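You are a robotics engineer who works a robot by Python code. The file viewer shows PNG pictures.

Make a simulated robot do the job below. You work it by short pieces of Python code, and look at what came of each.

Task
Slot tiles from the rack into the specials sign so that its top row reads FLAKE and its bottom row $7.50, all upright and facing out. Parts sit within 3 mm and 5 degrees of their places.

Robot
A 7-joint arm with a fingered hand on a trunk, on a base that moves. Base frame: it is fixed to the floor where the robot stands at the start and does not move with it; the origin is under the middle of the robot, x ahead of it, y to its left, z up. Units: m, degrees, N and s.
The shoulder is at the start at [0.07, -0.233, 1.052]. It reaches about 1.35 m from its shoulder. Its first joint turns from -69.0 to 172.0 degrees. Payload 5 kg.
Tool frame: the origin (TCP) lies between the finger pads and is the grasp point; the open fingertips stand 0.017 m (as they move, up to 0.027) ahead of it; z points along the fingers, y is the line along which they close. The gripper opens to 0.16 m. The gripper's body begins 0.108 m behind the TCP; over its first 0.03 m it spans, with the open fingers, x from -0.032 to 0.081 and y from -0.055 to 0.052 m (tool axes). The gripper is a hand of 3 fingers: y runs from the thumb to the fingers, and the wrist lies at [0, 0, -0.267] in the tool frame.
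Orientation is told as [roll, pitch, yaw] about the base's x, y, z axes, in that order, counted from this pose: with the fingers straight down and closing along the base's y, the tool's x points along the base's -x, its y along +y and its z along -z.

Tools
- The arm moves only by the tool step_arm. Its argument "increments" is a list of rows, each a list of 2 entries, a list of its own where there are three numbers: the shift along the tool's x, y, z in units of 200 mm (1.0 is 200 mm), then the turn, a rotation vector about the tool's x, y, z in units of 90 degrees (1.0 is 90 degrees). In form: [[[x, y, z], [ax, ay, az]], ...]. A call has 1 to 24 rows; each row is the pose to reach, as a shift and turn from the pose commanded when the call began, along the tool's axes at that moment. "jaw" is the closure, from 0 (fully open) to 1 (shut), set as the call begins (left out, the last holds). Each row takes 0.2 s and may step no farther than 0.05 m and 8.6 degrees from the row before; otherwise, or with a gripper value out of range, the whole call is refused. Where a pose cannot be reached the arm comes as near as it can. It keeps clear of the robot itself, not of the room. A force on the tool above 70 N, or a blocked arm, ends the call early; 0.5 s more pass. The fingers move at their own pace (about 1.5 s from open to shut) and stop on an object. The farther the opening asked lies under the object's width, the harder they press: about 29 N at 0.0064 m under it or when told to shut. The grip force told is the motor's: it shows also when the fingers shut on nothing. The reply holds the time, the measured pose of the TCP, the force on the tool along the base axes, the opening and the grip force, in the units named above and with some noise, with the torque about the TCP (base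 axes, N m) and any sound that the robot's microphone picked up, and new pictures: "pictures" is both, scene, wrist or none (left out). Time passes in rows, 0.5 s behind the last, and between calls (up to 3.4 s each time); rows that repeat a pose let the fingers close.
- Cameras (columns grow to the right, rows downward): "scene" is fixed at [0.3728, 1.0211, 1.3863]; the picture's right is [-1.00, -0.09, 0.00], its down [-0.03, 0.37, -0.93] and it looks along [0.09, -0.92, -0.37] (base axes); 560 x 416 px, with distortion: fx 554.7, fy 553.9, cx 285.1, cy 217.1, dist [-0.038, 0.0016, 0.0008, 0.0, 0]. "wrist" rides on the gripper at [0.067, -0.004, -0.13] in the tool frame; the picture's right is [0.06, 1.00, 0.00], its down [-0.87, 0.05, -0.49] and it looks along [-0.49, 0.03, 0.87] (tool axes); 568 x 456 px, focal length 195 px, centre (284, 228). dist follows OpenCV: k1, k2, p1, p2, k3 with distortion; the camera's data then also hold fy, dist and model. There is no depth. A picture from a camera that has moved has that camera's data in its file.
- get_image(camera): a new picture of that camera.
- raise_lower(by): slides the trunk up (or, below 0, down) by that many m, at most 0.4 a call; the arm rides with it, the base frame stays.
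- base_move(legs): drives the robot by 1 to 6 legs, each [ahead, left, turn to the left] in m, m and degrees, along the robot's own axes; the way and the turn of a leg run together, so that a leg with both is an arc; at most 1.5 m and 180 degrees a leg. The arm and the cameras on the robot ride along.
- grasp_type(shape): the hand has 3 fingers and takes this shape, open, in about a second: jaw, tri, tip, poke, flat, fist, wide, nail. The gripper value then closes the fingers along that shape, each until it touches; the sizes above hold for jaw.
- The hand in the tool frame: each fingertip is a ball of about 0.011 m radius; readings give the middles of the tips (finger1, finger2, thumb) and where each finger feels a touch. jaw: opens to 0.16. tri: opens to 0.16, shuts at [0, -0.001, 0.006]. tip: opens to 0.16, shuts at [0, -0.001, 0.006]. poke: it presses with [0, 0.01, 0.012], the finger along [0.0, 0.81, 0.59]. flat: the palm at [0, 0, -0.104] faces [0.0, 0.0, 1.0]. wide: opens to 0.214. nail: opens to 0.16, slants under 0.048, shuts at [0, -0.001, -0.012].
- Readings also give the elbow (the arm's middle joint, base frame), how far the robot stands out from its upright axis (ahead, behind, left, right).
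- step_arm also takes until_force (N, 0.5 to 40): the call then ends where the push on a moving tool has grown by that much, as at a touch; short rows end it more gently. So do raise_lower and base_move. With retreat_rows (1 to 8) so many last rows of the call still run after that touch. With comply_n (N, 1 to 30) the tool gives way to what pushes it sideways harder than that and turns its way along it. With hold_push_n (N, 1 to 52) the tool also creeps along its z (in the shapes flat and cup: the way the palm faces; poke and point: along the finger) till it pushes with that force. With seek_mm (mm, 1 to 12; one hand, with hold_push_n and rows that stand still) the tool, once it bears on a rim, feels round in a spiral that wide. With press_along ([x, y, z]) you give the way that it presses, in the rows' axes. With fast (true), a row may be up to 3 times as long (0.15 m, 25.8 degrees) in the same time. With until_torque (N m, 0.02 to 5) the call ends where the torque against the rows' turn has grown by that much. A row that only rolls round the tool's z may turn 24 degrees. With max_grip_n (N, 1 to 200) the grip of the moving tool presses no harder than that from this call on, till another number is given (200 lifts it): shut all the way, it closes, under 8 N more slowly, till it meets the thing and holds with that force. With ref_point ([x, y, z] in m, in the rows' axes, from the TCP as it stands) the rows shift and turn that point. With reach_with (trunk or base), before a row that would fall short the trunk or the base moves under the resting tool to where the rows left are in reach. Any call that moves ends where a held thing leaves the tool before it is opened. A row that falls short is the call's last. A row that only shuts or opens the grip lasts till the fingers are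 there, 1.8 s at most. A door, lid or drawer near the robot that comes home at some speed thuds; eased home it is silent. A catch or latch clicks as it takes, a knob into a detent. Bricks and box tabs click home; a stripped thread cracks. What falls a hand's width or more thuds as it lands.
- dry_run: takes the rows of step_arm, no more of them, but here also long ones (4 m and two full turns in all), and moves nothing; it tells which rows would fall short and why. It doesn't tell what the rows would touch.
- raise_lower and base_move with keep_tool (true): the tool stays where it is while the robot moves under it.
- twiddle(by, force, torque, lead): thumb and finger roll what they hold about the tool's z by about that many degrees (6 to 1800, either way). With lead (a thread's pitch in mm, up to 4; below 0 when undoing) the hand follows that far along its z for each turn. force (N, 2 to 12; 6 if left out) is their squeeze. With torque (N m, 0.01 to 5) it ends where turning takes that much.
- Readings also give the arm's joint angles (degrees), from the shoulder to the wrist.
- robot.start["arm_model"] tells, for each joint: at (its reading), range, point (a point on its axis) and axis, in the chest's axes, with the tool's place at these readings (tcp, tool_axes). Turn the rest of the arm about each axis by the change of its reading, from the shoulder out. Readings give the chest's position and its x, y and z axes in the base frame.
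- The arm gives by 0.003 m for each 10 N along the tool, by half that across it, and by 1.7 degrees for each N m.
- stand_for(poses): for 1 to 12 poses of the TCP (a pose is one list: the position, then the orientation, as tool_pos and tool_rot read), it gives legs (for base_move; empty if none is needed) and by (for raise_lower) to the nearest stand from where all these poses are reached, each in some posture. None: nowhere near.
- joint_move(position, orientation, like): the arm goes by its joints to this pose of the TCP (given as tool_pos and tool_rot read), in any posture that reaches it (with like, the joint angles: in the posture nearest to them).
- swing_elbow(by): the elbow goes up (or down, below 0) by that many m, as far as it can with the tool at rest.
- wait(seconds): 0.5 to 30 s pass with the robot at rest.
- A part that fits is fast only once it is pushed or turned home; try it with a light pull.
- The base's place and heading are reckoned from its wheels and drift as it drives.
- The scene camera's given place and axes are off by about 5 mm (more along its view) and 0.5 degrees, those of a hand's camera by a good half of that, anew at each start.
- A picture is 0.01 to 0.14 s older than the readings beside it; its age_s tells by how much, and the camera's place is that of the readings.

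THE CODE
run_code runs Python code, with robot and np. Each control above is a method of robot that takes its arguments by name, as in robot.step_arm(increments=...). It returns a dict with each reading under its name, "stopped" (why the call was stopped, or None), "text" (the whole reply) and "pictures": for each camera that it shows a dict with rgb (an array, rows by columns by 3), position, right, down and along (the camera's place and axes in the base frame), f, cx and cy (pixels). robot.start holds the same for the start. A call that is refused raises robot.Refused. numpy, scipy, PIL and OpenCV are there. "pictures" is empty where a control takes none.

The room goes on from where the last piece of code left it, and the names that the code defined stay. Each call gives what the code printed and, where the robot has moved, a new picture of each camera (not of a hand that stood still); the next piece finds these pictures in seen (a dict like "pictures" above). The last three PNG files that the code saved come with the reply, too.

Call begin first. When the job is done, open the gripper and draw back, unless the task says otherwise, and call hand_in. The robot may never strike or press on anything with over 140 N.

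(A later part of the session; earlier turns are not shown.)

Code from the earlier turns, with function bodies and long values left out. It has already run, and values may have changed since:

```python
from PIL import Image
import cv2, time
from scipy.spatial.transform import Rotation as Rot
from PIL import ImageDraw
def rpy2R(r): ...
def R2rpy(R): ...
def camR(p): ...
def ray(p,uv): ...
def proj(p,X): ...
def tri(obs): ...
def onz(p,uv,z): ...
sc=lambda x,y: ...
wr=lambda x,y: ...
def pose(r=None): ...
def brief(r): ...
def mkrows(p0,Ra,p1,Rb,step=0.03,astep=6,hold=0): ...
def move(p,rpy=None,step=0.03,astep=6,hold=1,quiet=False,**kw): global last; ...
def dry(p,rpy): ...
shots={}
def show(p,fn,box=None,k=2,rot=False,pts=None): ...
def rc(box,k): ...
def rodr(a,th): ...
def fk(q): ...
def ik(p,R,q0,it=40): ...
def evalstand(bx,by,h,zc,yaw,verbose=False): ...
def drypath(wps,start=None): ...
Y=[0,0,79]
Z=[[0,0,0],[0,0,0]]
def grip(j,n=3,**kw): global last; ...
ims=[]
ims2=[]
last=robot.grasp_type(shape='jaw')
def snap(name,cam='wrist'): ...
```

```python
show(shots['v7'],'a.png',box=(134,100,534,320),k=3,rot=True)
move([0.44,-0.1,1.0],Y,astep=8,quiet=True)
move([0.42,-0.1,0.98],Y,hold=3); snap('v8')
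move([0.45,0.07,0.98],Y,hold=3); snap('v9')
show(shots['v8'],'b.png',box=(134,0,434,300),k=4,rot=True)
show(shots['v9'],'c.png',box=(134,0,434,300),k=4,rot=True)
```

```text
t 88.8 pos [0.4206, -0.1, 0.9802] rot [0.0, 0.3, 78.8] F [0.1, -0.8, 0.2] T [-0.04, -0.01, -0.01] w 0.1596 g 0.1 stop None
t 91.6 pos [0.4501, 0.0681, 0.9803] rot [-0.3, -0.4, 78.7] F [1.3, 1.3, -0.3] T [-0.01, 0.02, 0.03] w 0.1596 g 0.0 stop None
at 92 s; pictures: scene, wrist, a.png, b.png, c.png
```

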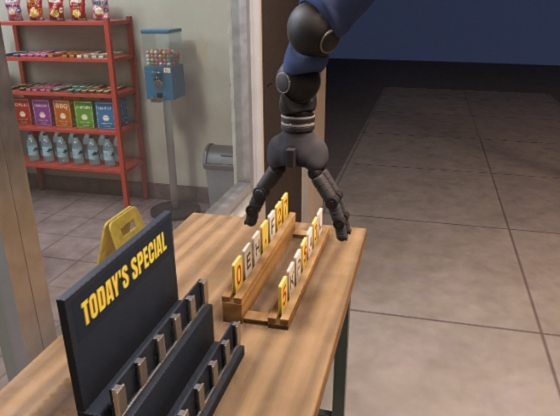

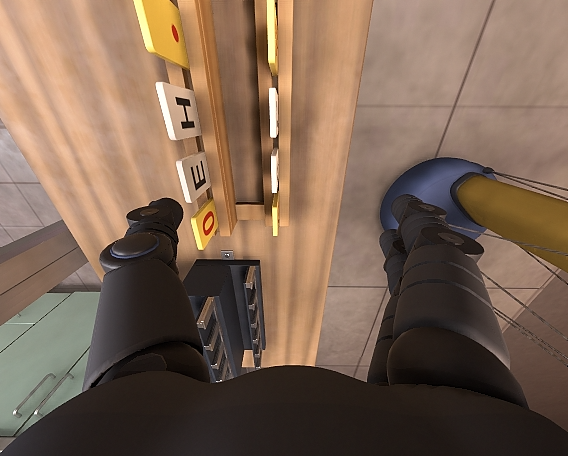

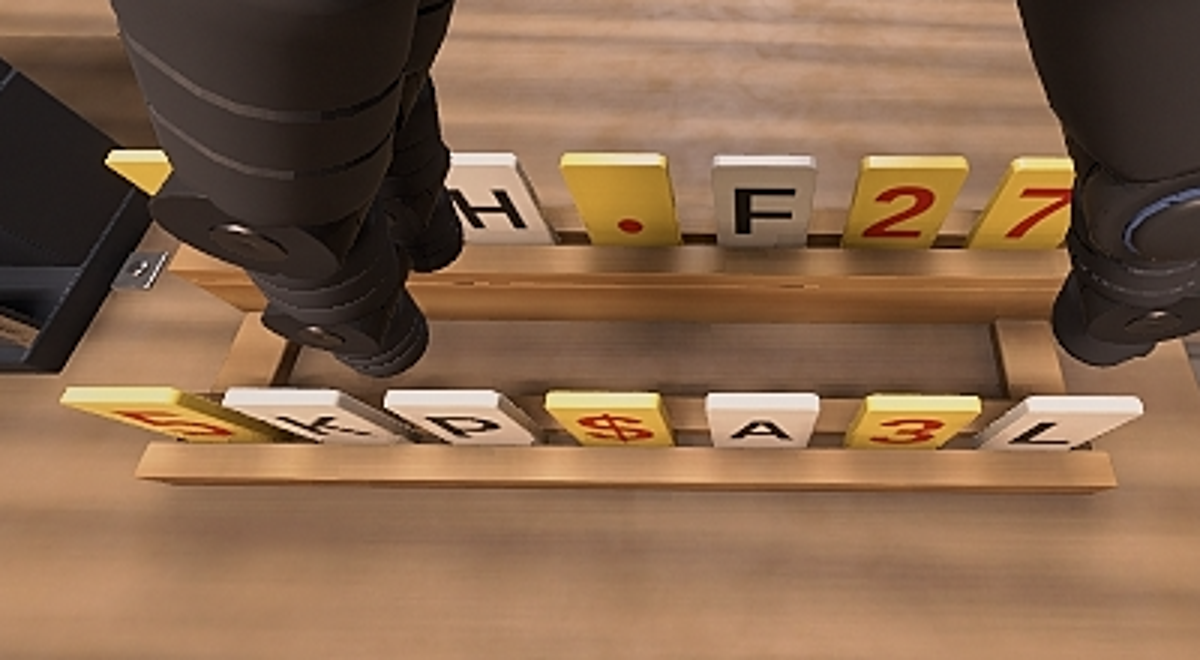

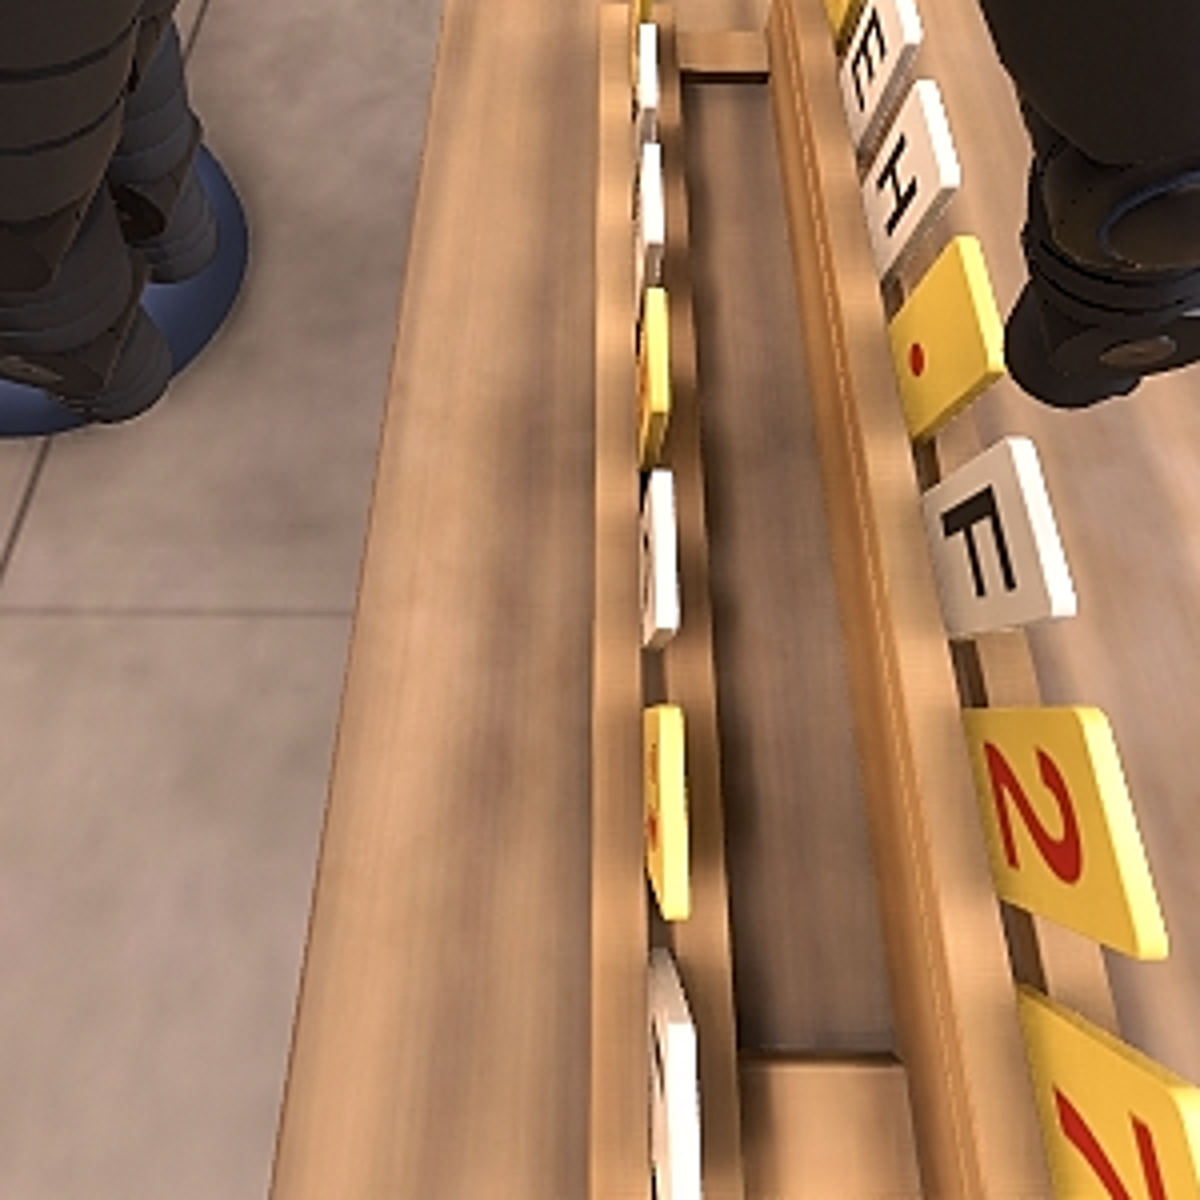

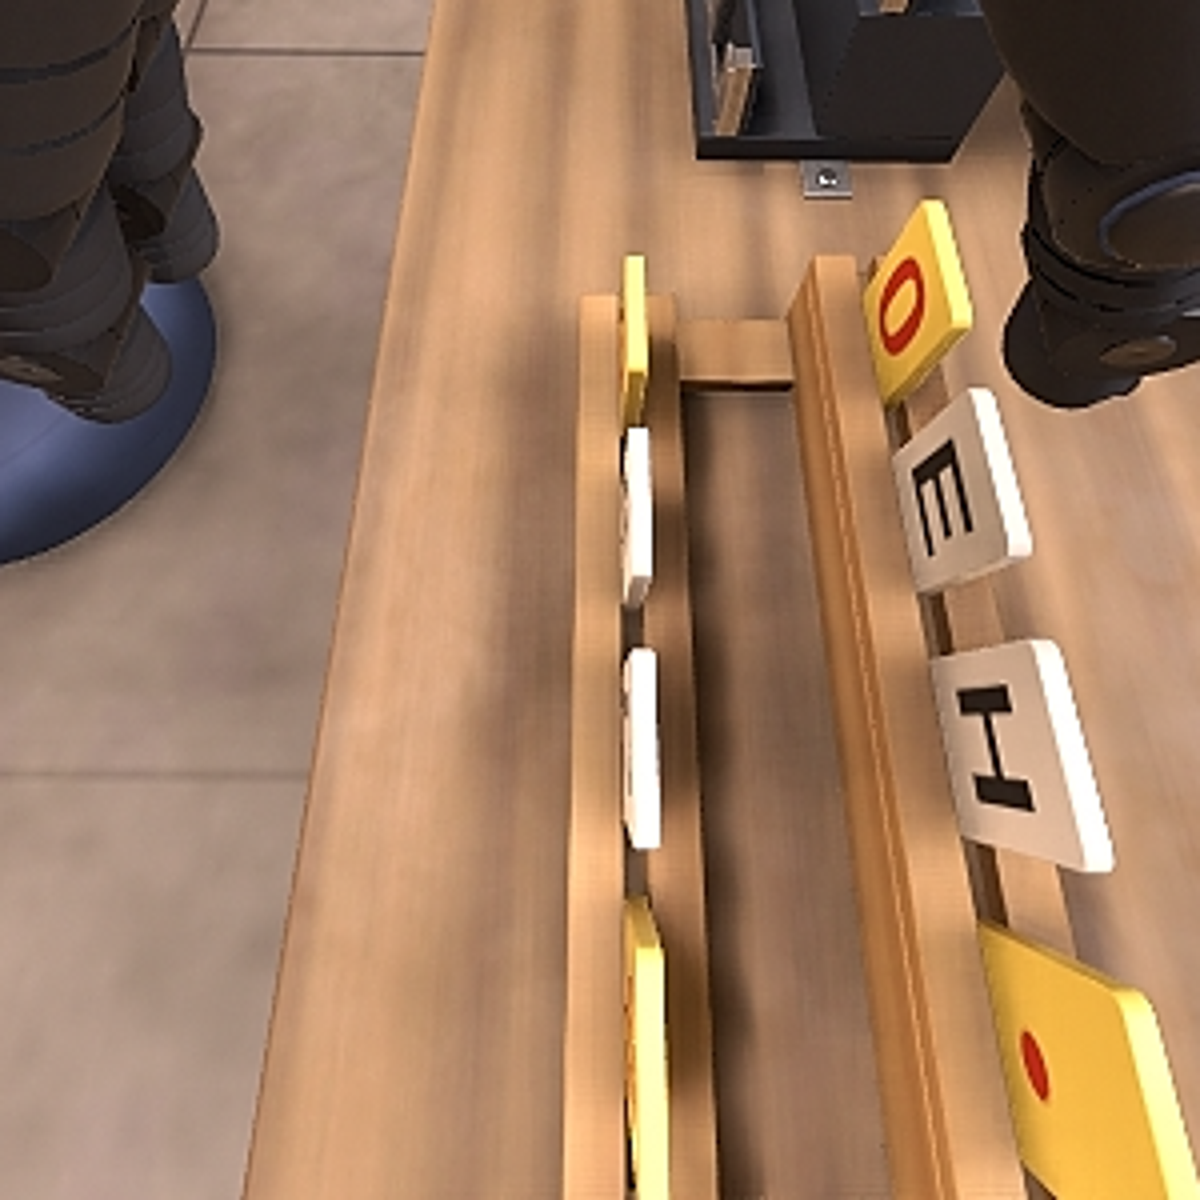

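```python
from scipy.optimize import least_squares
for n in ['v%d'%i for i in range(1,10)]:
    p=shots[n];t,R=p['tool'];print(n,R.T@(p['position']-t),Rot.from_matrix(R.T@camR(p)).as_euler('xyz',degrees=True).round(2))
B={'v1':((134,100,434,340),4),'v2':((134,100,434,340),4),'v3':((134,100,434,340),4),'v4':((134,80,434,320),4),'v5':((134,20,434,260),4),'v6':((134,60,434,300),4),'v7':((134,100,534,320),3),'v8':((134,0,434,300),4),'v9':((134,0,434,300),4)}
O={'v2':{'pt3':(385,424),'pt4':(571,424),'pt5':(757,426),'pb1':(95,668),'pb2':(255,668),'pb3':(414,670),'pb4':(574,671),'pb5':(734,671),'stR':(753,530),'bsR':(740,377),'screw':(746,593)},
'v3':{'pt0':(253,442),'pt1':(441,444),'pt2':(630,446),'pt3':(818,447),'pb0':(302,686),'pb1':(461,688),'pb2':(624,690),'pb3':(786,691),'pb4':(947,693),'pb5':(1108,695),'bsL':(316,387),'stL':(283,542)},
'v4':{'lt1L':(272,240),'lt1R':(326,243),'lt2L':(443,246),'lt2R':(496,250),'lt3L':(611,255),'lt3R':(663,258),'lt4L':(779,261),'lt4R':(831,264),'lt5L':(945,268),'lt5R':(996,272),
 'lb0L':(54,526),'lb0R':(113,528),'lb1L':(240,531),'lb1R':(298,533),'lb2L':(423,537),'lb2R':(480,539),'lb3L':(602,543),'lb3R':(658,545),'lb4L':(781,547),'lb4R':(837,549),'lb5L':(960,552),'lb5R':(1015,555),'stR':(960,403),'baR':(976,680),'baL':(89,655),'bbL':(100,695),'bbR':(965,717)},
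'v5':{'pt0':(105,501),'pt1':(264,502),'pt2':(425,503),'pt3':(586,504),'pt4':(746,506),'pt5':(907,508),'pb0':(164,668),'pb1':(304,669),'pb2':(445,671),'pb3':(585,672),'pb4':(726,673),'pb5':(867,675),'btR':(1060,256),'bsR':(863,389),'bsL':(186,382),'stL':(145,546),'stR':(885,553)},
'v1':{'btR':(872,65),'stR':(605,492),'bsR':(757,493),'baR':(483,597),'bbR':(484,615),'pt5':(643,397),'pb5':(503,524),'pt0':(628,91),'pb0':(541,201),'screw':(616,637),'T0L':(598,729),'T0R':(597,897),'T5L':(306,769),'T5R':(266,925)},
'v6':{'T0L':(272,149),'T0R':(412,150),'TEL':(476,151),'TER':(613,153),'THL':(678,152),'THR':(819,154),'T.L':(881,155),'T.R':(1023,157),'T5L':(246,474),'T5R':(397,474),'TKL':(462,475),'TKR':(614,477),'TPL':(679,478),'TPR':(831,479),'T$L':(895,480),'T$R':(1049,482)},
'v7':{'T.L':(561,159),'T.R':(666,160),'TFL':(713,161),'TFR':(815,162),'T2L':(862,162),'T2R':(967,163),'T7L':(1013,164),'T5L':(62,396),'T5R':(178,396),'TKL':(223,397),'TKR':(340,398),'TPL':(385,398),'TPR':(499,399),'T$L':(546,400),'T$R':(660,401),'TAL':(707,401),'TAR':(819,402),'T3L':(867,403),'T3R':(980,404),'TLL':(1027,404),'TLR':(1143,406),'screw':(140,270)},
'v8':{'TKL':(648,25),'TKR':(650,108),'TPL':(652,144),'TPR':(654,243),'T$L':(656,288),'T$R':(659,412),'TAL':(663,470),'TAR':(668,627),'T3L':(673,706),'T3R':(678,918),'TLL':(683,1022),'THL':(925,81),'THR':(951,188),'T.L':(965,237),'T.R':(996,372),'TFL':(1019,438),'TFR':(1064,614),'T2L':(1088,708),'T2R':(1156,957)},
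'v9':{'pb5':(740,54),'baR':(696,138),'bbR':(697,158),'screw':(827,178),'T5L':(634,256),'T5R':(637,372),'TKL':(639,428),'TKR':(642,575),'TPL':(644,649),'TPR':(648,848),'T$L':(651,948),'T0L':(933,200),'T0R':(963,328),'TEL':(982,389),'TER':(1021,555),'THL':(1046,641),'THR':(1101,869),'T.L':(1130,992)}}
OBS={v:{k:np.array(rc(*B[v])(*xy)) for k,xy in d.items()} for v,d in O.items()}
FR='5KP$A3L';BK='0EH.F27'
P0=dict(sx=.61,sy=.36,sa=-.19,pit=.054,zt=.95,zb=.875,ub=-.055,ul=-.005,wl=.008,hw=.14,ust=-.012,zst=.9,ubo=.045,zbo=1.06,uba=-.065,zba=.83,ztab=.81,scx=.56,scy=.2,scz=.815,
 rx=.43,ry=-.05,ra=-.19,rp=.058,ru=.08,rw=0.,zf=.89,zk=.925,tw=.02)
for c in FR+BK: P0['d'+c]=0.
names=list(P0)
def uw(x,y,a,u,w,z): return np.array([x+u*np.cos(a)-w*np.sin(a),y+u*np.sin(a)+w*np.cos(a),z])
def model(P,k):
    S=lambda u,w,z:uw(P['sx'],P['sy'],P['sa'],u,w,z)
    sg=1 if k[-1]=='L' else -1
    if k=='screw': return np.array([P['scx'],P['scy'],P['scz']])
    if k[0]=='T':
        c=k[1];fr=c in FR;i=(FR if fr else BK).index(c)
        return uw(P['rx'],P['ry'],P['ra'],0 if fr else P['ru'],(3-i)*P['rp']+P['d'+c]+(0 if fr else P['rw'])+(sg*P['tw'] if k[-1] in 'LR' and len(k)==3 else 0),P['zf'] if fr else P['zk'])
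    if k[0] in 'pl':
        top=k[1]=='t';u=0 if top else P['ub'];w=(2.5-int(k[2]))*P['pit']
        if k[0]=='l':u+=P['ul'];w+=sg*P['wl']
        return S(u,w,P['zt'] if top else P['zb'])
    u,z={'st':('ust','zst'),'bs':('ubo','zst'),'bt':('ubo','zbo'),'ba':('uba','zba'),'bb':('uba','ztab')}[k[:2]]
    return S(P[u],sg*P['hw'],P[z])
def corr(p,c,e=np.zeros(6)):
    q=dict(p);M=camR(p);M2=M@Rot.from_rotvec(c[3:]+e[3:]).as_matrix()
    q['position']=p['position']+M@(c[:3]+e[:3]);q['right'],q['down'],q['along']=M2.T;return q
V=list(OBS)
def resid(x):
    P=dict(zip(names,x));n=len(names);c=x[n:n+6];r=[]
    for j,v in enumerate(V):
        e=x[n+6+6*j:n+12+6*j];q=corr(shots[v],c,e)
        r.append(((proj(q,[model(P,k) for k in OBS[v]])-np.array(list(OBS[v].values())))/0.4).ravel())
        r.append(e/np.array([.0006]*3+[.003]*3))
    r.append(c/np.array([.003]*3+[.006]*3));r.append([P['d'+c]/.002 for c in FR+BK])
    return np.concatenate(r)
x0=np.r_[[P0[k] for k in names],np.zeros(6+6*len(V))]
sol=least_squares(resid,x0,loss='soft_l1',x_scale=1e-3)
P=dict(zip(names,sol.x));CAL=sol.x[len(names):len(names)+6]
sd=np.sqrt(np.diag(np.linalg.inv(sol.jac.T@sol.jac)))
print({k:(round(float(v),4),round(float(e),4)) for (k,v),e in zip(P.items(),sd)});print('cal',CAL,sd[len(names):len(names)+6],np.degrees([P['sa'],P['ra']]))
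for j,v in enumerate(V):
    e=sol.x[len(names)+6+6*j:][:6];q=corr(shots[v],CAL,e)
    d=proj(q,[model(P,k) for k in OBS[v]])-np.array(list(OBS[v].values()))
    print(v,e,np.abs(d).mean().round(2),[(k,x.round(1)) for k,x in zip(OBS[v],d) if np.abs(x).max()>1])
```

```text
v1 [ 0.0669 -0.0038 -0.1303] [-29.52  -0.15  86.46]
v2 [ 0.0668 -0.0053 -0.1292] [-29.52   0.02  86.32]
v3 [ 0.0655 -0.0051 -0.1282] [-29.44   0.06  86.44]
v4 [ 0.0661 -0.0039 -0.1275] [-29.53   0.03  86.42]
v5 [ 0.0649 -0.0057 -0.1288] [-29.48   0.02  86.47]
v6 [ 0.0674 -0.0043 -0.131 ] [-29.54  -0.03  86.49]
v7 [ 0.0663 -0.0035 -0.1297] [-29.39  -0.13  86.49]
v8 [ 0.0666 -0.004  -0.1277] [-29.46  -0.11  86.48]
v9 [ 0.0648 -0.0041 -0.129 ] [-29.36   0.09  86.39]
{'sx': (0.614, 0.0007), 'sy': (0.3746, 0.0008), 'sa': (-0.1389, 0.0025), 'pit': (0.0561, 0.0002), 'zt': (0.9402, 0.002), 'zb': (0.8648, 0.0019), 'ub': (-0.0554, 0.0003), 'ul': (-0.0056, 0.0008), 'wl': (0.0088, 0.0001), 'hw': (0.1457, 0.0005), 'ust': (-0.0131, 0.0004), 'zst': (0.8935, 0.0019), 'ubo': (0.0493, 0.0003), 'zbo': (1.0591, 0.002), 'uba': (-0.068, 0.0007), 'zba': (0.8178, 0.0019), 'ztab': (0.8008, 0.0019), 'scx': (0.5871, 0.0009), 'scy': (0.2183, 0.001), 'scz': (0.8028, 0.0022), 'rx': (0.4459, 0.0007), 'ry': (-0.0664, 0.001), 'ra': (-0.1398, 0.0023), 'rp': (0.0616, 0.0004), 'ru': (0.0901, 0.0004), 'rw': (0.0001, 0.0011), 'zf': (0.8833, 0.0024), 'zk': (0.9162, 0.0023), 'tw': (0.0215, 0.0001), 'd5': (0.0, 0.0011), 'dK': (0.0001, 0.001), 'dP': (-0.0001, 0.0008), 'd$': (-0.0002, 0.0008), 'dA': (0.0001, 0.0008), 'd3': (-0.0001, 0.001), 'dL': (0.0001, 0.0011), 'd0': (0.0, 0.0011), 'dE': (0.0001, 0.001), 'dH': (-0.0, 0.0008), 'd.': (-0.0001, 0.0008), 'dF': (0.0002, 0.0009), 'd2': (-0.0001, 0.001), 'd7': (-0.0, 0.0012)}
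cal [-0.0006 -0.     -0.0034  0.0054 -0.0028 -0.0002] [0.0007 0.0012 0.0018 0.0021 0.002  0.002 ] [-7.9598 -8.0085]
v2 [ 0.0003 -0.0001  0.0005 -0.0006  0.0013  0.0003] 0.14 []
v3 [-0.0003  0.0003 -0.0003  0.0002 -0.0005 -0.0001] 0.17 []
v4 [ 0.      0.0003 -0.0004 -0.0019 -0.0007 -0.    ] 0.18 []
v5 [ 0.0005 -0.0003  0.0003  0.0002  0.0036  0.0009] 0.1 []
v1 [-0.0001 -0.0001 -0.0002 -0.0004  0.0016 -0.0005] 0.19 []
v6 [-0.0009 -0.0002  0.0004  0.0014 -0.0028 -0.0014] 0.15 []
v7 [ 0.0002 -0.0005  0.0012  0.0013 -0.0012  0.0011] 0.23 [('TKR', array([1.1, 0. ]))]
v8 [ 0.0002  0.0008 -0.0011 -0.0017  0.0004 -0.0003] 0.24 [('T.R', array([-1.2,  0.1]))]
v9 [-0.0003  0.     -0.0003  0.0033 -0.0019  0.    ] 0.25 [('baR', array([-1. ,  0.3]))]
at 92 s; pictures: none, as the robot has not moved
```

```python
rs=[];t=time.time()
for i in range(12):
    r=robot.wait(seconds=0.5);rs.append(r['tool_pos']+r['tool_rot']+r['wrist_force'])
rs=np.array(rs);print(rs.mean(0),rs.std(0),time.time()-t,r['time_s']);print(r['text'])
cs=[];t=time.time()
for i in range(8):
    p=robot.get_image(camera='wrist');cs.append(p['pictures']['wrist']['position'])
print(np.array(cs).std(0),time.time()-t,p['text'])
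Q={v:corr(shots[v],CAL,sol.x[len(names)+6+6*j:][:6]) for j,v in enumerate(V)}
def SG(u,w,z): return uw(P['sx'],P['sy'],P['sa'],u,w,z)
def rect(q,z,u0,u1,w0,w1,k=10,F=None):
    F=F or SG
    us=np.arange(u1,u0,-0.001/k);ws=np.arange(w1,w0,-0.001/k);U,W=np.meshgrid(us,ws,indexing='ij')
    X=F(U.ravel(),W.ravel(),np.full(U.size,z)).T;uv=proj(q,X).astype(np.float32)
    return cv2.remap(q['rgb'],uv[:,0].reshape(U.shape),uv[:,1].reshape(U.shape),cv2.INTER_CUBIC)
a=[rect(Q['v3'],P['zt'],-.015,.015,-.04,.1),rect(Q['v2'],P['zt'],-.015,.015,-.155,-.015),rect(Q['v5'],P['zt'],-.015,.015,-.1,.04),rect(Q['v3'],P['zb'],P['ub']-.015,P['ub']+.015,-.04,.1)]
Image.fromarray(np.vstack([x[:300,:1400] for x in a])).save('a.png')
```

```text
[ 0.45    0.0681  0.9803 -0.3    -0.4    78.7     0.1667  0.0167 -0.0417] [0.     0.     0.     0.     0.     0.     0.3682 0.3648 0.5361] 9.076061487197876 97.7
time_s: 97.7
tool_pos: [0.45, 0.068, 0.9803]
tool_rot: [-0.3, -0.4, 78.7]
wrist_force: [0.5, 0.1, 0.4]
mean force: [-0.14, -0.06, 0.17]
torque: [0.01, 0.01, -0.01]
width: 0.1596
grasp_force: 0.0
shape: jaw
fingertips: [[0.0148, 0.0902, 0.0069], [-0.0145, 0.0908, 0.006], [-0.0004, -0.0921, 0.0056]]
joint angles: [8.3, 130.2, -68.1, 108.2, -26.6, 23.7, -32.4]
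elbow: [0.1497, 0.0871, 1.6634]
trunk travel left (down, up): [-0.721, 0.219]
robot x, y, heading: [-0.3403, 0.5697, 42.5]
stands out: [0.318, 0.28, 0.28, 0.994]
chest position: [-0.3371, 0.565, 1.3316]
chest axes: [[0.737, 0.6759, -0.0005], [-0.6759, 0.737, 0.0032], [0.0025, -0.002, 1.0]]
[0. 0. 0.] 8.359956502914429 taken
at 98 s; pictures: scene, wrist, a.png
```

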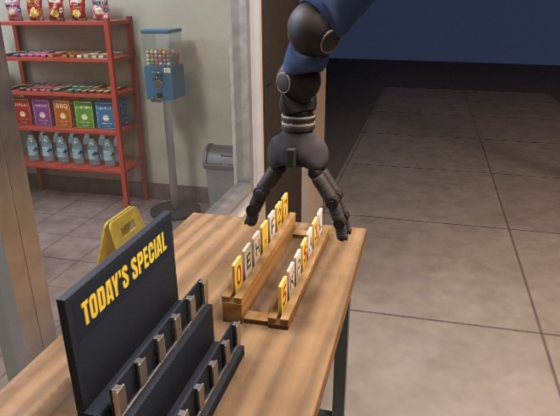

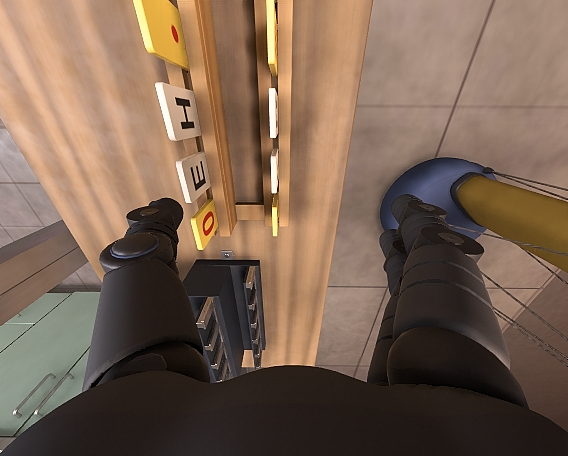

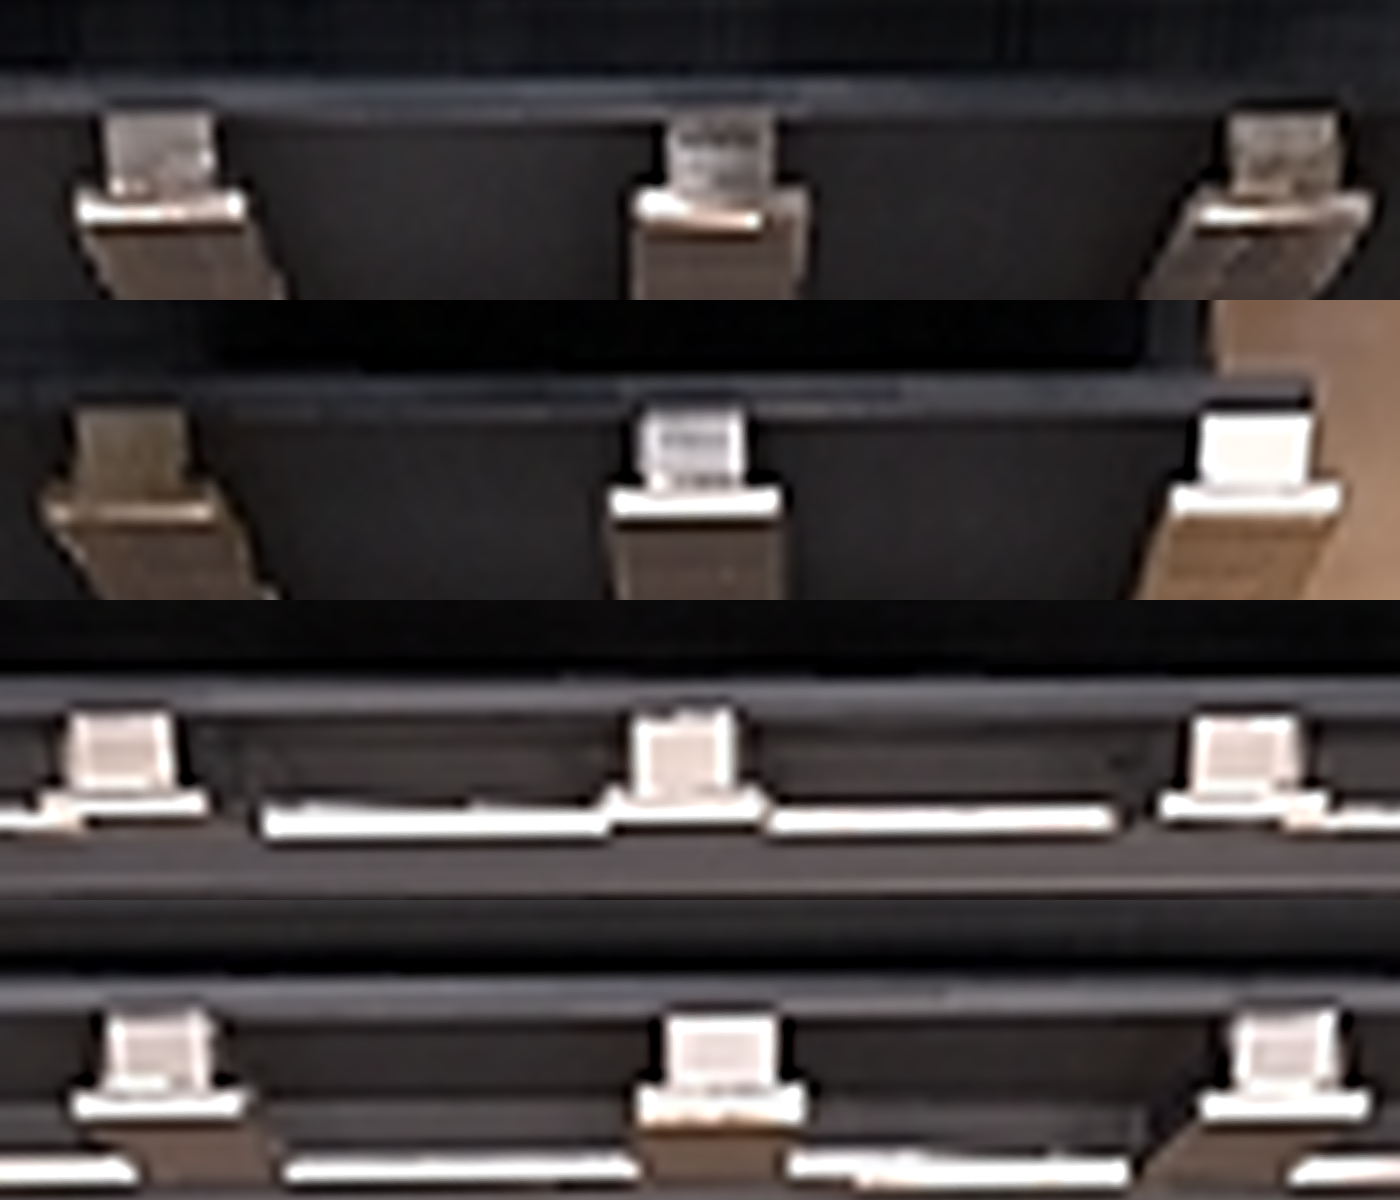

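```python
MT=np.mean([shots[v]['tool'][1].T@(shots[v]['position']-shots[v]['tool'][0]) for v in V],0)
MR=Rot.from_matrix([shots[v]['tool'][1].T@camR(shots[v]) for v in V]).mean().as_matrix()
print(MT)
orig={v:shots[v] for v in V}
for v in V:
    q=dict(orig[v]);t_,R_=q['tool'];q['position']=t_+R_@MT;q['right'],q['down'],q['along']=(R_@MR).T;shots[v]=q
sol2=least_squares(resid,sol.x,loss='soft_l1',x_scale=1e-3)
print('cost cam',sol.cost,'cost tool',sol2.cost)
print({k:round(float(v),4) for k,v in zip(names,sol2.x) if k[0]!='d'},sol2.x[len(names):][:6])
print(sol2.x[len(names)+6:].reshape(-1,6))
shots.update(orig)
# tracked commands
CMD=list(pose())
def go(p,R=None,step=0.03,astep=6,hold=2,quiet=True,**kw):
    global last
    p=np.array(p,float)
    while True:
        p0,Ra=CMD
        Rb=Ra if R is None else (R if np.ndim(R)==2 else rpy2R(R))
        rows=mkrows(p0,Ra,p,Rb,step,astep,0)
        more=len(rows)+hold>24
        rows=rows[:min(20,len(rows)-1)] if more else rows+[rows[-1]]*hold
        last=robot.step_arm(increments=rows,**kw)
        if last['stopped'] or 'out of reach' in last['text']:
            CMD[:]=pose(); brief(last); 
            if 'out of reach' in last['text']: print(last['text']); raise RuntimeError('reach')
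            return last
        CMD[:]=[p0+Ra@np.array(rows[-1][0])*0.2,Ra@Rot.from_rotvec(np.array(rows[-1][1])*90,degrees=True).as_matrix()]
        if not more: break
    if not quiet: brief(last)
    return last
YAW=90+np.degrees(P['sa']);Y=[0,0,YAW]
def camtool(p):
    R=camR(p)@MR.T;return p['position']-R@MT,R
for tp in [(0.45,0.07,1.0),(0.451,0.07,1.0),(0.452,0.07,1.0),(0.45,0.07,1.0),(0.43,-0.1,1.0),(0.45,0.07,1.0),(0.48,0.3,1.0),(0.48,0.45,1.0),(0.48,0.3,1.0)]:
    go(tp,Y,pictures='wrist');p=last['pictures']['wrist'];a,Rr=pose();b,Rc=camtool(p)
    print(tp,((a-CMD[0])*1000).round(1),(R2rpy(Rr)-Y).round(2),((b-CMD[0])*1000).round(1),(R2rpy(Rc)-Y).round(2))
```

```text
[ 0.0662 -0.0044 -0.1291]
cost cam 60.34465869407998 cost tool 60.20164276464469
{'sx': 0.6133, 'sy': 0.3749, 'sa': -0.1357, 'pit': 0.0561, 'zt': 0.9403, 'zb': 0.8648, 'ub': -0.0554, 'ul': -0.0059, 'wl': 0.0088, 'hw': 0.1459, 'ust': -0.0131, 'zst': 0.8934, 'ubo': 0.0494, 'zbo': 1.0587, 'uba': -0.0683, 'zba': 0.8179, 'ztab': 0.8008, 'scx': 0.5868, 'scy': 0.2185, 'scz': 0.803, 'rx': 0.4464, 'ry': -0.0669, 'ra': -0.137, 'rp': 0.0617, 'ru': 0.0903, 'rw': 0.0, 'zf': 0.8826, 'zk': 0.9154, 'tw': 0.0216} [-0.001  -0.0004 -0.0034  0.005  -0.0006 -0.0024]
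[[ 0.     -0.0002 -0.      0.0006  0.0009 -0.0011]
 [-0.0004  0.0001  0.      0.0008 -0.0005 -0.0002]
 [ 0.0004  0.0001 -0.     -0.0011  0.0011  0.0009]
 [ 0.0003  0.      0.0003 -0.0011  0.0022  0.0004]
 [ 0.0001 -0.     -0.0013 -0.0016  0.0014 -0.0009]
 [-0.0008 -0.0001 -0.0011  0.0005 -0.0037 -0.001 ]
 [ 0.0004 -0.0002  0.0014  0.0003 -0.0022  0.0011]
 [-0.0001 -0.0001 -0.0001  0.0004 -0.0006  0.0006]
 [-0.0002  0.0003  0.0004  0.0022  0.     -0.0004]]
(0.45, 0.07, 1.0) [1.4 1.8 0.6] [-0.    0.2  -0.04] [ 0.8 -0.3  0.5] [-0.    0.21 -0.09]
(0.451, 0.07, 1.0) [0.5 1.7 0.5] [-0.    0.2  -0.04] [-0.1 -0.3  0.4] [ 0.01  0.2  -0.1 ]
(0.452, 0.07, 1.0) [-0.2  1.6  0.8] [-0.    0.2  -0.04] [ 0.3 -0.6  1.3] [-0.    0.15 -0.09]
(0.45, 0.07, 1.0) [0.8 0.5 0.7] [-0.    0.2  -0.04] [ 0.5  0.2 -0.6] [ 0.02  0.28 -0.11]
(0.43, -0.1, 1.0) [0.7 0.2 1. ] [-0.1   0.   -0.14] [ 0.1  0.8 -0.5] [0.1  0.02 0.02]
(0.45, 0.07, 1.0) [-0.7  0.3  0. ] [0.   0.   0.36] [-0.4 -0.7 -0.1] [0.22 0.06 0.29]
(0.48, 0.3, 1.0) [-1.9  3.   1.1] [0.   0.1  0.36] [-1.1  1.  -0.4] [0.18 0.04 0.3 ]
(0.48, 0.45, 1.0) [-1.1  1.4  0.1] [0.   0.1  0.36] [-1.7  0.5  0.3] [0.25 0.04 0.3 ]
(0.48, 0.3, 1.0) [1.1 1.2 0.7] [0.   0.   0.36] [-2.2  0.5  0.7] [ 0.17 -0.05  0.38]
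at 110 s; pictures: scene, wrist
```

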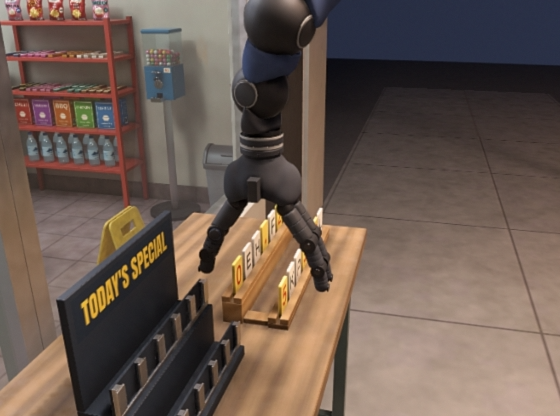

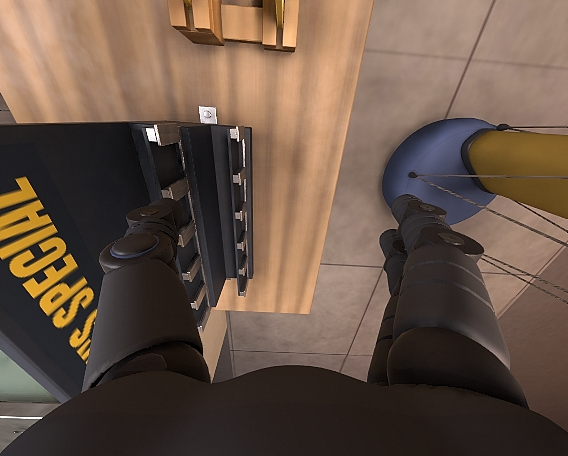

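```python
grip(0.96)
go((0.42,0.33,0.93),[0,0,94],hold=3)
p=snap('hand','scene');w=snap('handw');t_,R_=CMD;print(last['width'],last['fingertips'])
def TF(u,w,z): return (t_[:,None]+R_@np.array([np.zeros_like(u),w,-u]))
a=rect(p,0,-0.03,0.17,-0.1,0.1,k=5,F=TF).copy()
for i in range(0,1000,50):
    a[i,::4]=(0,255,0) if i!=850 else (255,0,0);a[::4,i]=(0,255,0) if i!=500 else (255,0,0)
Image.fromarray(a).save('a.png')
```

```text
0.0058 [[0.0143, 0.0133, 0.0058], [-0.0151, 0.0143, 0.0062], [0.0003, -0.0155, 0.0052]]
at 115 s; pictures: scene, wrist, a.png
```

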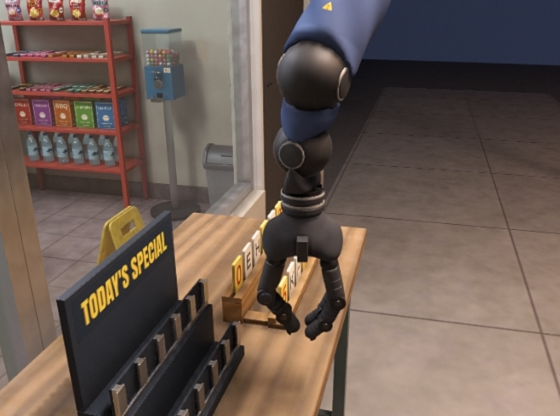

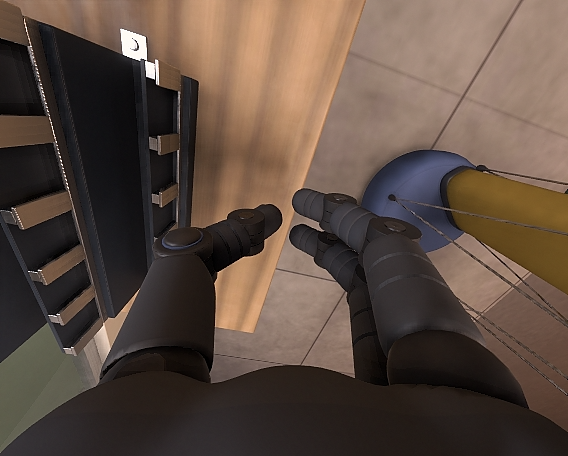

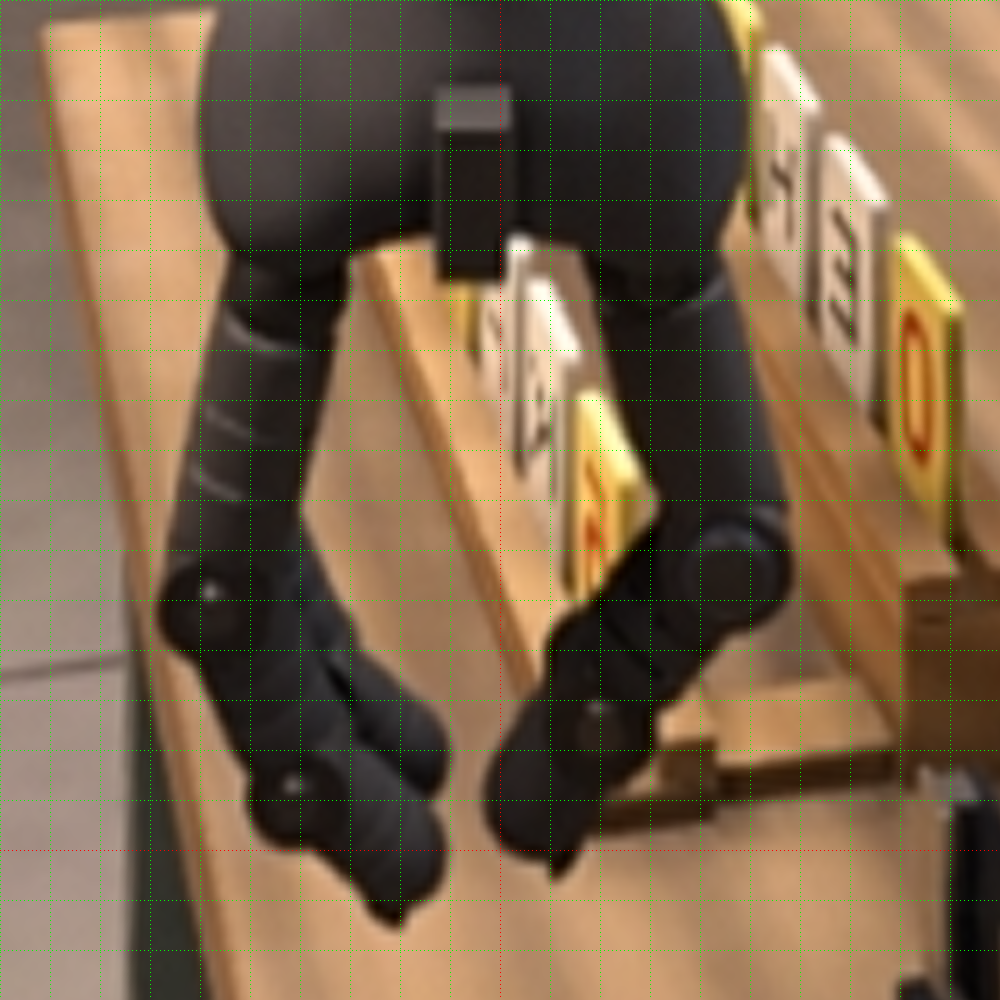

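```python
for k in ('sx','sy','sa','rx','ry','ra','zf','zk'): P[k]=(P[k]+dict(zip(names,sol2.x))[k])/2
for c in FR+BK: P['d'+c]=0
YAW=90+np.degrees(P['sa']);Y=[0,0,YAW];RY=rpy2R(Y)
UH=np.array([np.cos(P['sa']),np.sin(P['sa']),0]);WH=np.array([-UH[1],UH[0],0]);ZH=np.array([0,0,1.])
def toS(X): d=np.array(X)-[P['sx'],P['sy'],0];return np.array([d@UH,d@WH,d@ZH]).T
CMD[0]=CMD[0]+np.array([-.0004,.0007,.0003]);CMD[1]=Rot.from_euler('xyz',[.06,.08,.15],degrees=True).as_matrix()@CMD[1]
CT=MT+MR@CAL[:3];CR=MR@Rot.from_rotvec(CAL[3:]).as_matrix()
def camat(p,t,R):
    q=dict(p);q['position']=t+R@CT;q['right'],q['down'],q['along']=(R@CR).T;return q
def bestpose(p):
    a,Ra=pose();b,Rb=camtool(p)
    return (a+b+CMD[0])/3,Rot.from_matrix([Ra,Rb,CMD[1]]).mean().as_matrix()
def look(name=None):
    p=robot.get_image(camera='wrist')['pictures']['wrist'];t,R=bestpose(p);q=camat(p,t,R);q['t']=t;q['R']=R
    if name: shots[name]=q
    return q
def draw(q,lines,box,k=5,gain=1.0,rot=True):
    a=np.clip(255*(q['rgb']/255.)**(1/gain),0,255).astype(np.uint8)
    im=Image.fromarray(a).crop(box).resize((int((box[2]-box[0])*k),int((box[3]-box[1])*k)),Image.BICUBIC);d=ImageDraw.Draw(im)
    for L,col in lines:
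        uv=(proj(q,L)+.5-box[:2])*k; d.line([tuple(x) for x in uv],fill=col,width=1)
    return im.rotate(180) if rot else im
def rectl(c,a,b): return np.array([c+a+b,c+a-b,c-a-b,c-a+b,c+a+b])
G=(0,255,0);C=(0,255,255);M=(255,0,255)
def tilelines(cs): return [(rectl(model(P,'T'+c),UH*.003,WH*.0215),G) for c in cs]
def postlines(row):
    L=[]
    for i in range(6):
        c=model(P,'p%s%d'%(row,i));L+=[(rectl(c,UH*.004,WH*.00525),G),(rectl(c-UH*.0052,UH*.0012,WH*.0085),G)]
    return L
def tips(q):
    out=[]
    for f in last['fingertips']:
        c=q['t']+q['R']@np.array(f);d=c-q['position'];d/=np.linalg.norm(d);a=np.cross(d,[1,0,0]);a/=np.linalg.norm(a);b=np.cross(d,a)
        out.append((np.array([c+.011*(a*np.cos(x)+b*np.sin(x)) for x in np.linspace(0,6.29,24)]),M))
    return out
left=list(FR+BK)
go((0.43,0.3,1.0),Y,jaw=0.83)
T=model(P,'T$');go(T+[0,0,.11],Y);go(T+[0,0,.03],Y,hold=3,quiet=False)
q=look();draw(q,tilelines(left)+tips(q),(214,110,354,290),5,1.3).save('a.png')
```

```text
t 120.9 pos [0.4451, -0.0665, 0.9137] rot [-0.1, 0.0, 82.0] F [-0.4, -0.1, -0.5] T [-0.01, 0.0, -0.01] w 0.0272 g 0.1 stop None
at 121 s; pictures: scene, wrist, a.png
```

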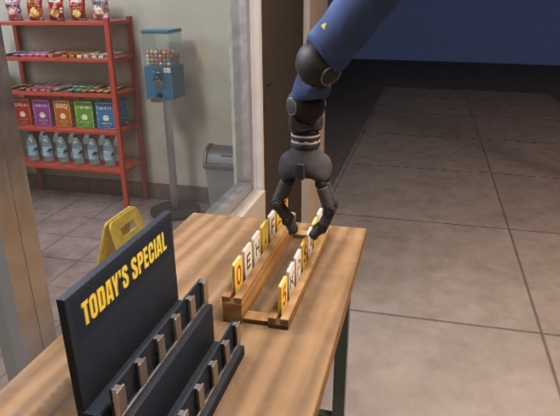

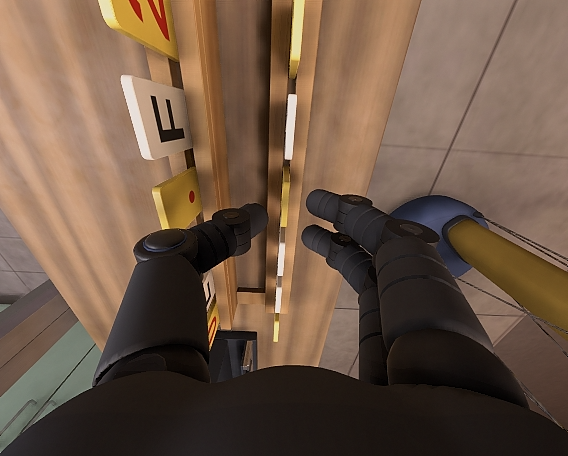

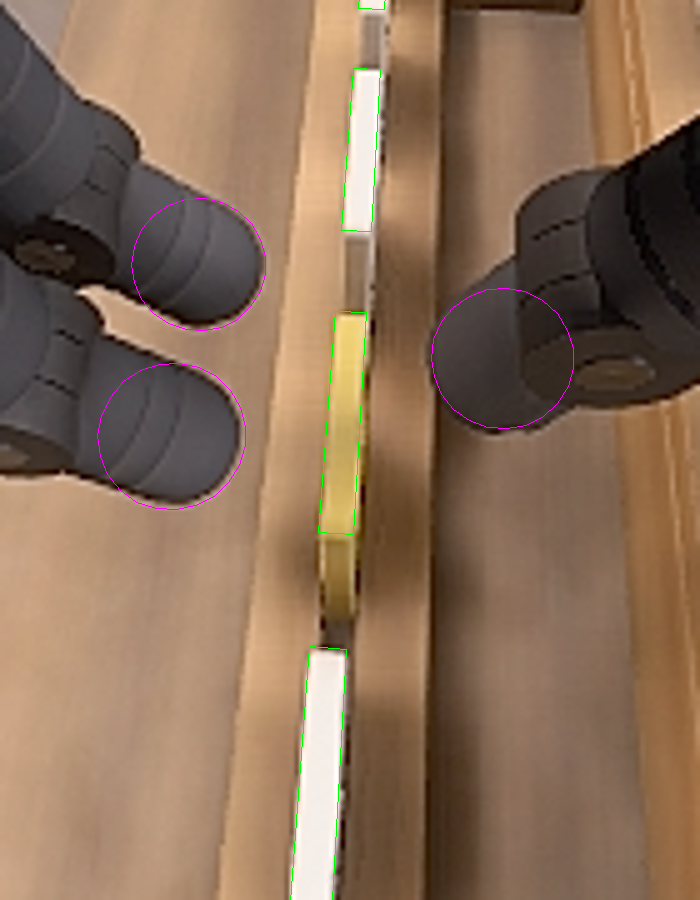

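```python
def info(): print({k:last[k] for k in last if k in('width','grasp_force','fingertips','wrist_force','torque') or 'touch' in k or 'sound' in k or 'mean' in k})
go(T-UH*.0008+[0,0,-.003],Y,step=0.008,until_force=4,quiet=False)
grip(1.0,n=4,max_grip_n=12);print(last['text'])
q=look();a=draw(q,tilelines(left)+tips(q),(234,130,334,270),5,1.3)
go(CMD[0]+[0,0,.02],step=0.005,quiet=False)
go(CMD[0]+[0,0,.075],step=0.015,quiet=False);info()
left.remove('$')
q=look();b=draw(q,tips(q),(234,130,334,270),5,1.3)
Image.fromarray(np.hstack([a,b])).save('a.png')
```

```text
t 122.8 pos [0.4455, -0.0658, 0.8807] rot [-0.1, 0.0, 82.0] F [-0.4, -0.2, -0.4] T [-0.03, -0.01, 0.02] w 0.0272 g 0.0 stop None
time_s: 124.6
tool_pos: [0.4453, -0.0653, 0.8805]
tool_rot: [-0.1, -0.1, 82.0]
wrist_force: [-0.1, -0.5, 0.5]
mean force: [-0.1, 0.3, 0.32]
torque: [0.01, 0.0, 0.02]
width: 0.0019
grasp_force: 11.9
shape: jaw
fingertips: [[0.0154, 0.0113, 0.0052], [-0.0151, 0.0107, 0.0059], [-0.0002, -0.0117, 0.0053]]
touch: [[0.0155, 0.0028, 0.0062], [-0.0155, 0.003, 0.0054], [0.0004, -0.0026, 0.0054]]
joint angles: [10.5, 120.3, -82.1, 94.6, -19.1, 25.2, -43.8]
elbow: [0.1778, 0.0444, 1.581]
joints allow a turn about the tool's z of: [240.0, -160.0]
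trunk travel left (down, up): [-0.721, 0.219]
robot x, y, heading: [-0.3403, 0.5697, 42.5]
stands out: [0.28, 0.28, 0.28, 1.066]
chest position: [-0.3369, 0.5642, 1.3328]
chest axes: [[0.737, 0.6759, -0.0003], [-0.6759, 0.737, 0.0035], [0.0026, -0.0023, 1.0]]
t 125.9 pos [0.4453, -0.0658, 0.8997] rot [-0.2, 0.0, 82.0] F [0.1, -0.9, -0.6] T [-0.04, 0.03, -0.02] w 0.0019 g 12.3 stop None
t 127.8 pos [0.4467, -0.065, 0.9764] rot [-0.1, -0.1, 82.0] F [0.1, 0.2, 0.3] T [0.0, -0.02, -0.02] w 0.0004 g 11.6 stop stopped in row 7: the held thing left the tool; the commanded pose is now the measured one
{'wrist_force': [0.1, 0.2, 0.3], 'mean force': [0.47, -0.29, 0.35], 'torque': [0.0, -0.02, -0.02], 'width': 0.0004, 'grasp_force': 11.6, 'fingertips': [[0.0144, 0.0065, 0.0035], [-0.0152, 0.0064, 0.0037], [-0.0005, -0.0057, 0.0029]]}
at 128 s; pictures: scene, wrist, a.png
```

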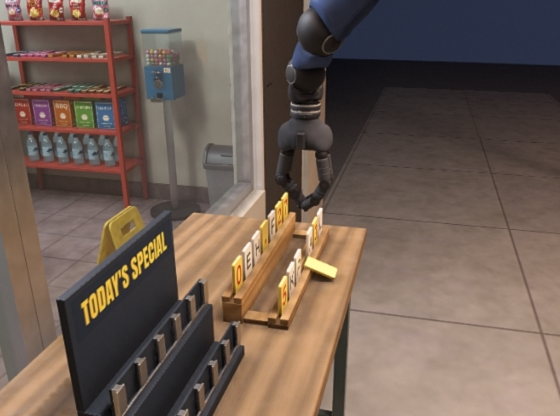

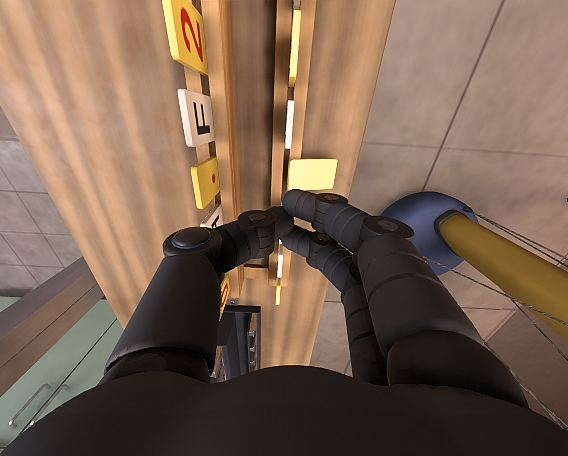

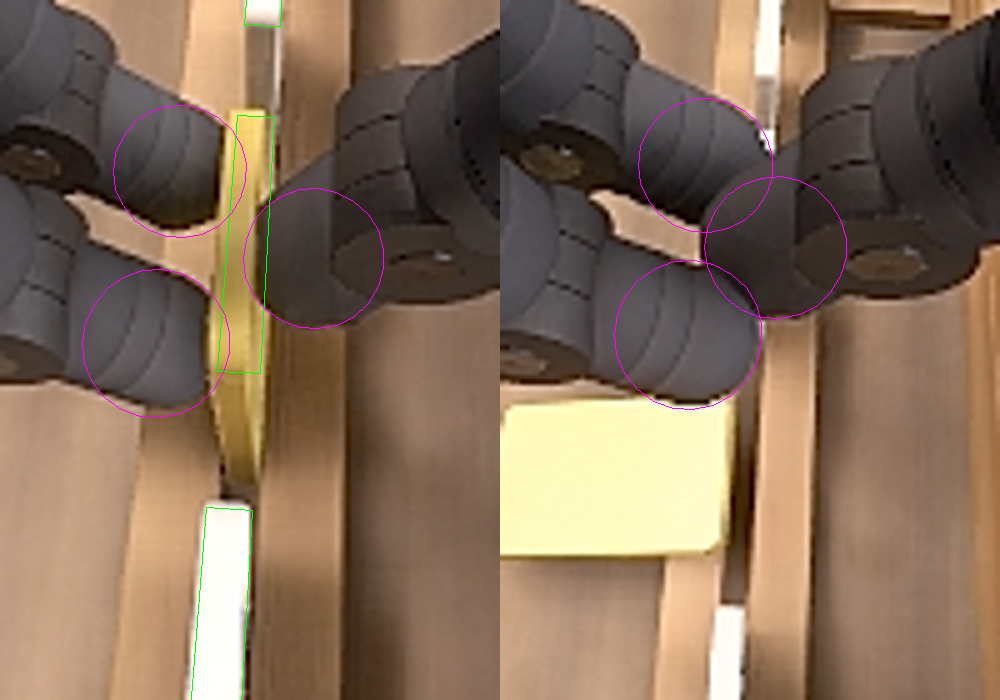

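```python
grip(0.3,max_grip_n=200)
def RK(u,w,z): return uw(P['rx'],P['ry'],P['ra'],u,w,z)
def toR(X):
    d=np.array(X)-[P['rx'],P['ry'],0];a=P['ra'];return np.array([d@[np.cos(a),np.sin(a),0],d@[-np.sin(a),np.cos(a),0],d@ZH]).T
go(RK(-0.06,0.03,0.93),Y,jaw=0,hold=3);q1=look('d1')
go(RK(-0.06,0.0,0.96),[0,0,YAW-90],astep=8);go(RK(-0.05,0.0,0.89),[0,0,YAW-90],hold=3,quiet=False);q2=look('d2')
a=draw(q1,[],(214,100,354,240),5);b=draw(q2,[],(214,110,354,250),5)
Image.fromarray(np.hstack([a,b])).save('a.png')
```

```text
t 135.7 pos [0.3946, -0.061, 0.8904] rot [-0.1, 0.0, -7.7] F [0.9, -0.8, -0.4] T [0.01, -0.02, 0.01] w 0.159 g 0.1 stop None
at 136 s; pictures: scene, wrist, a.png
```

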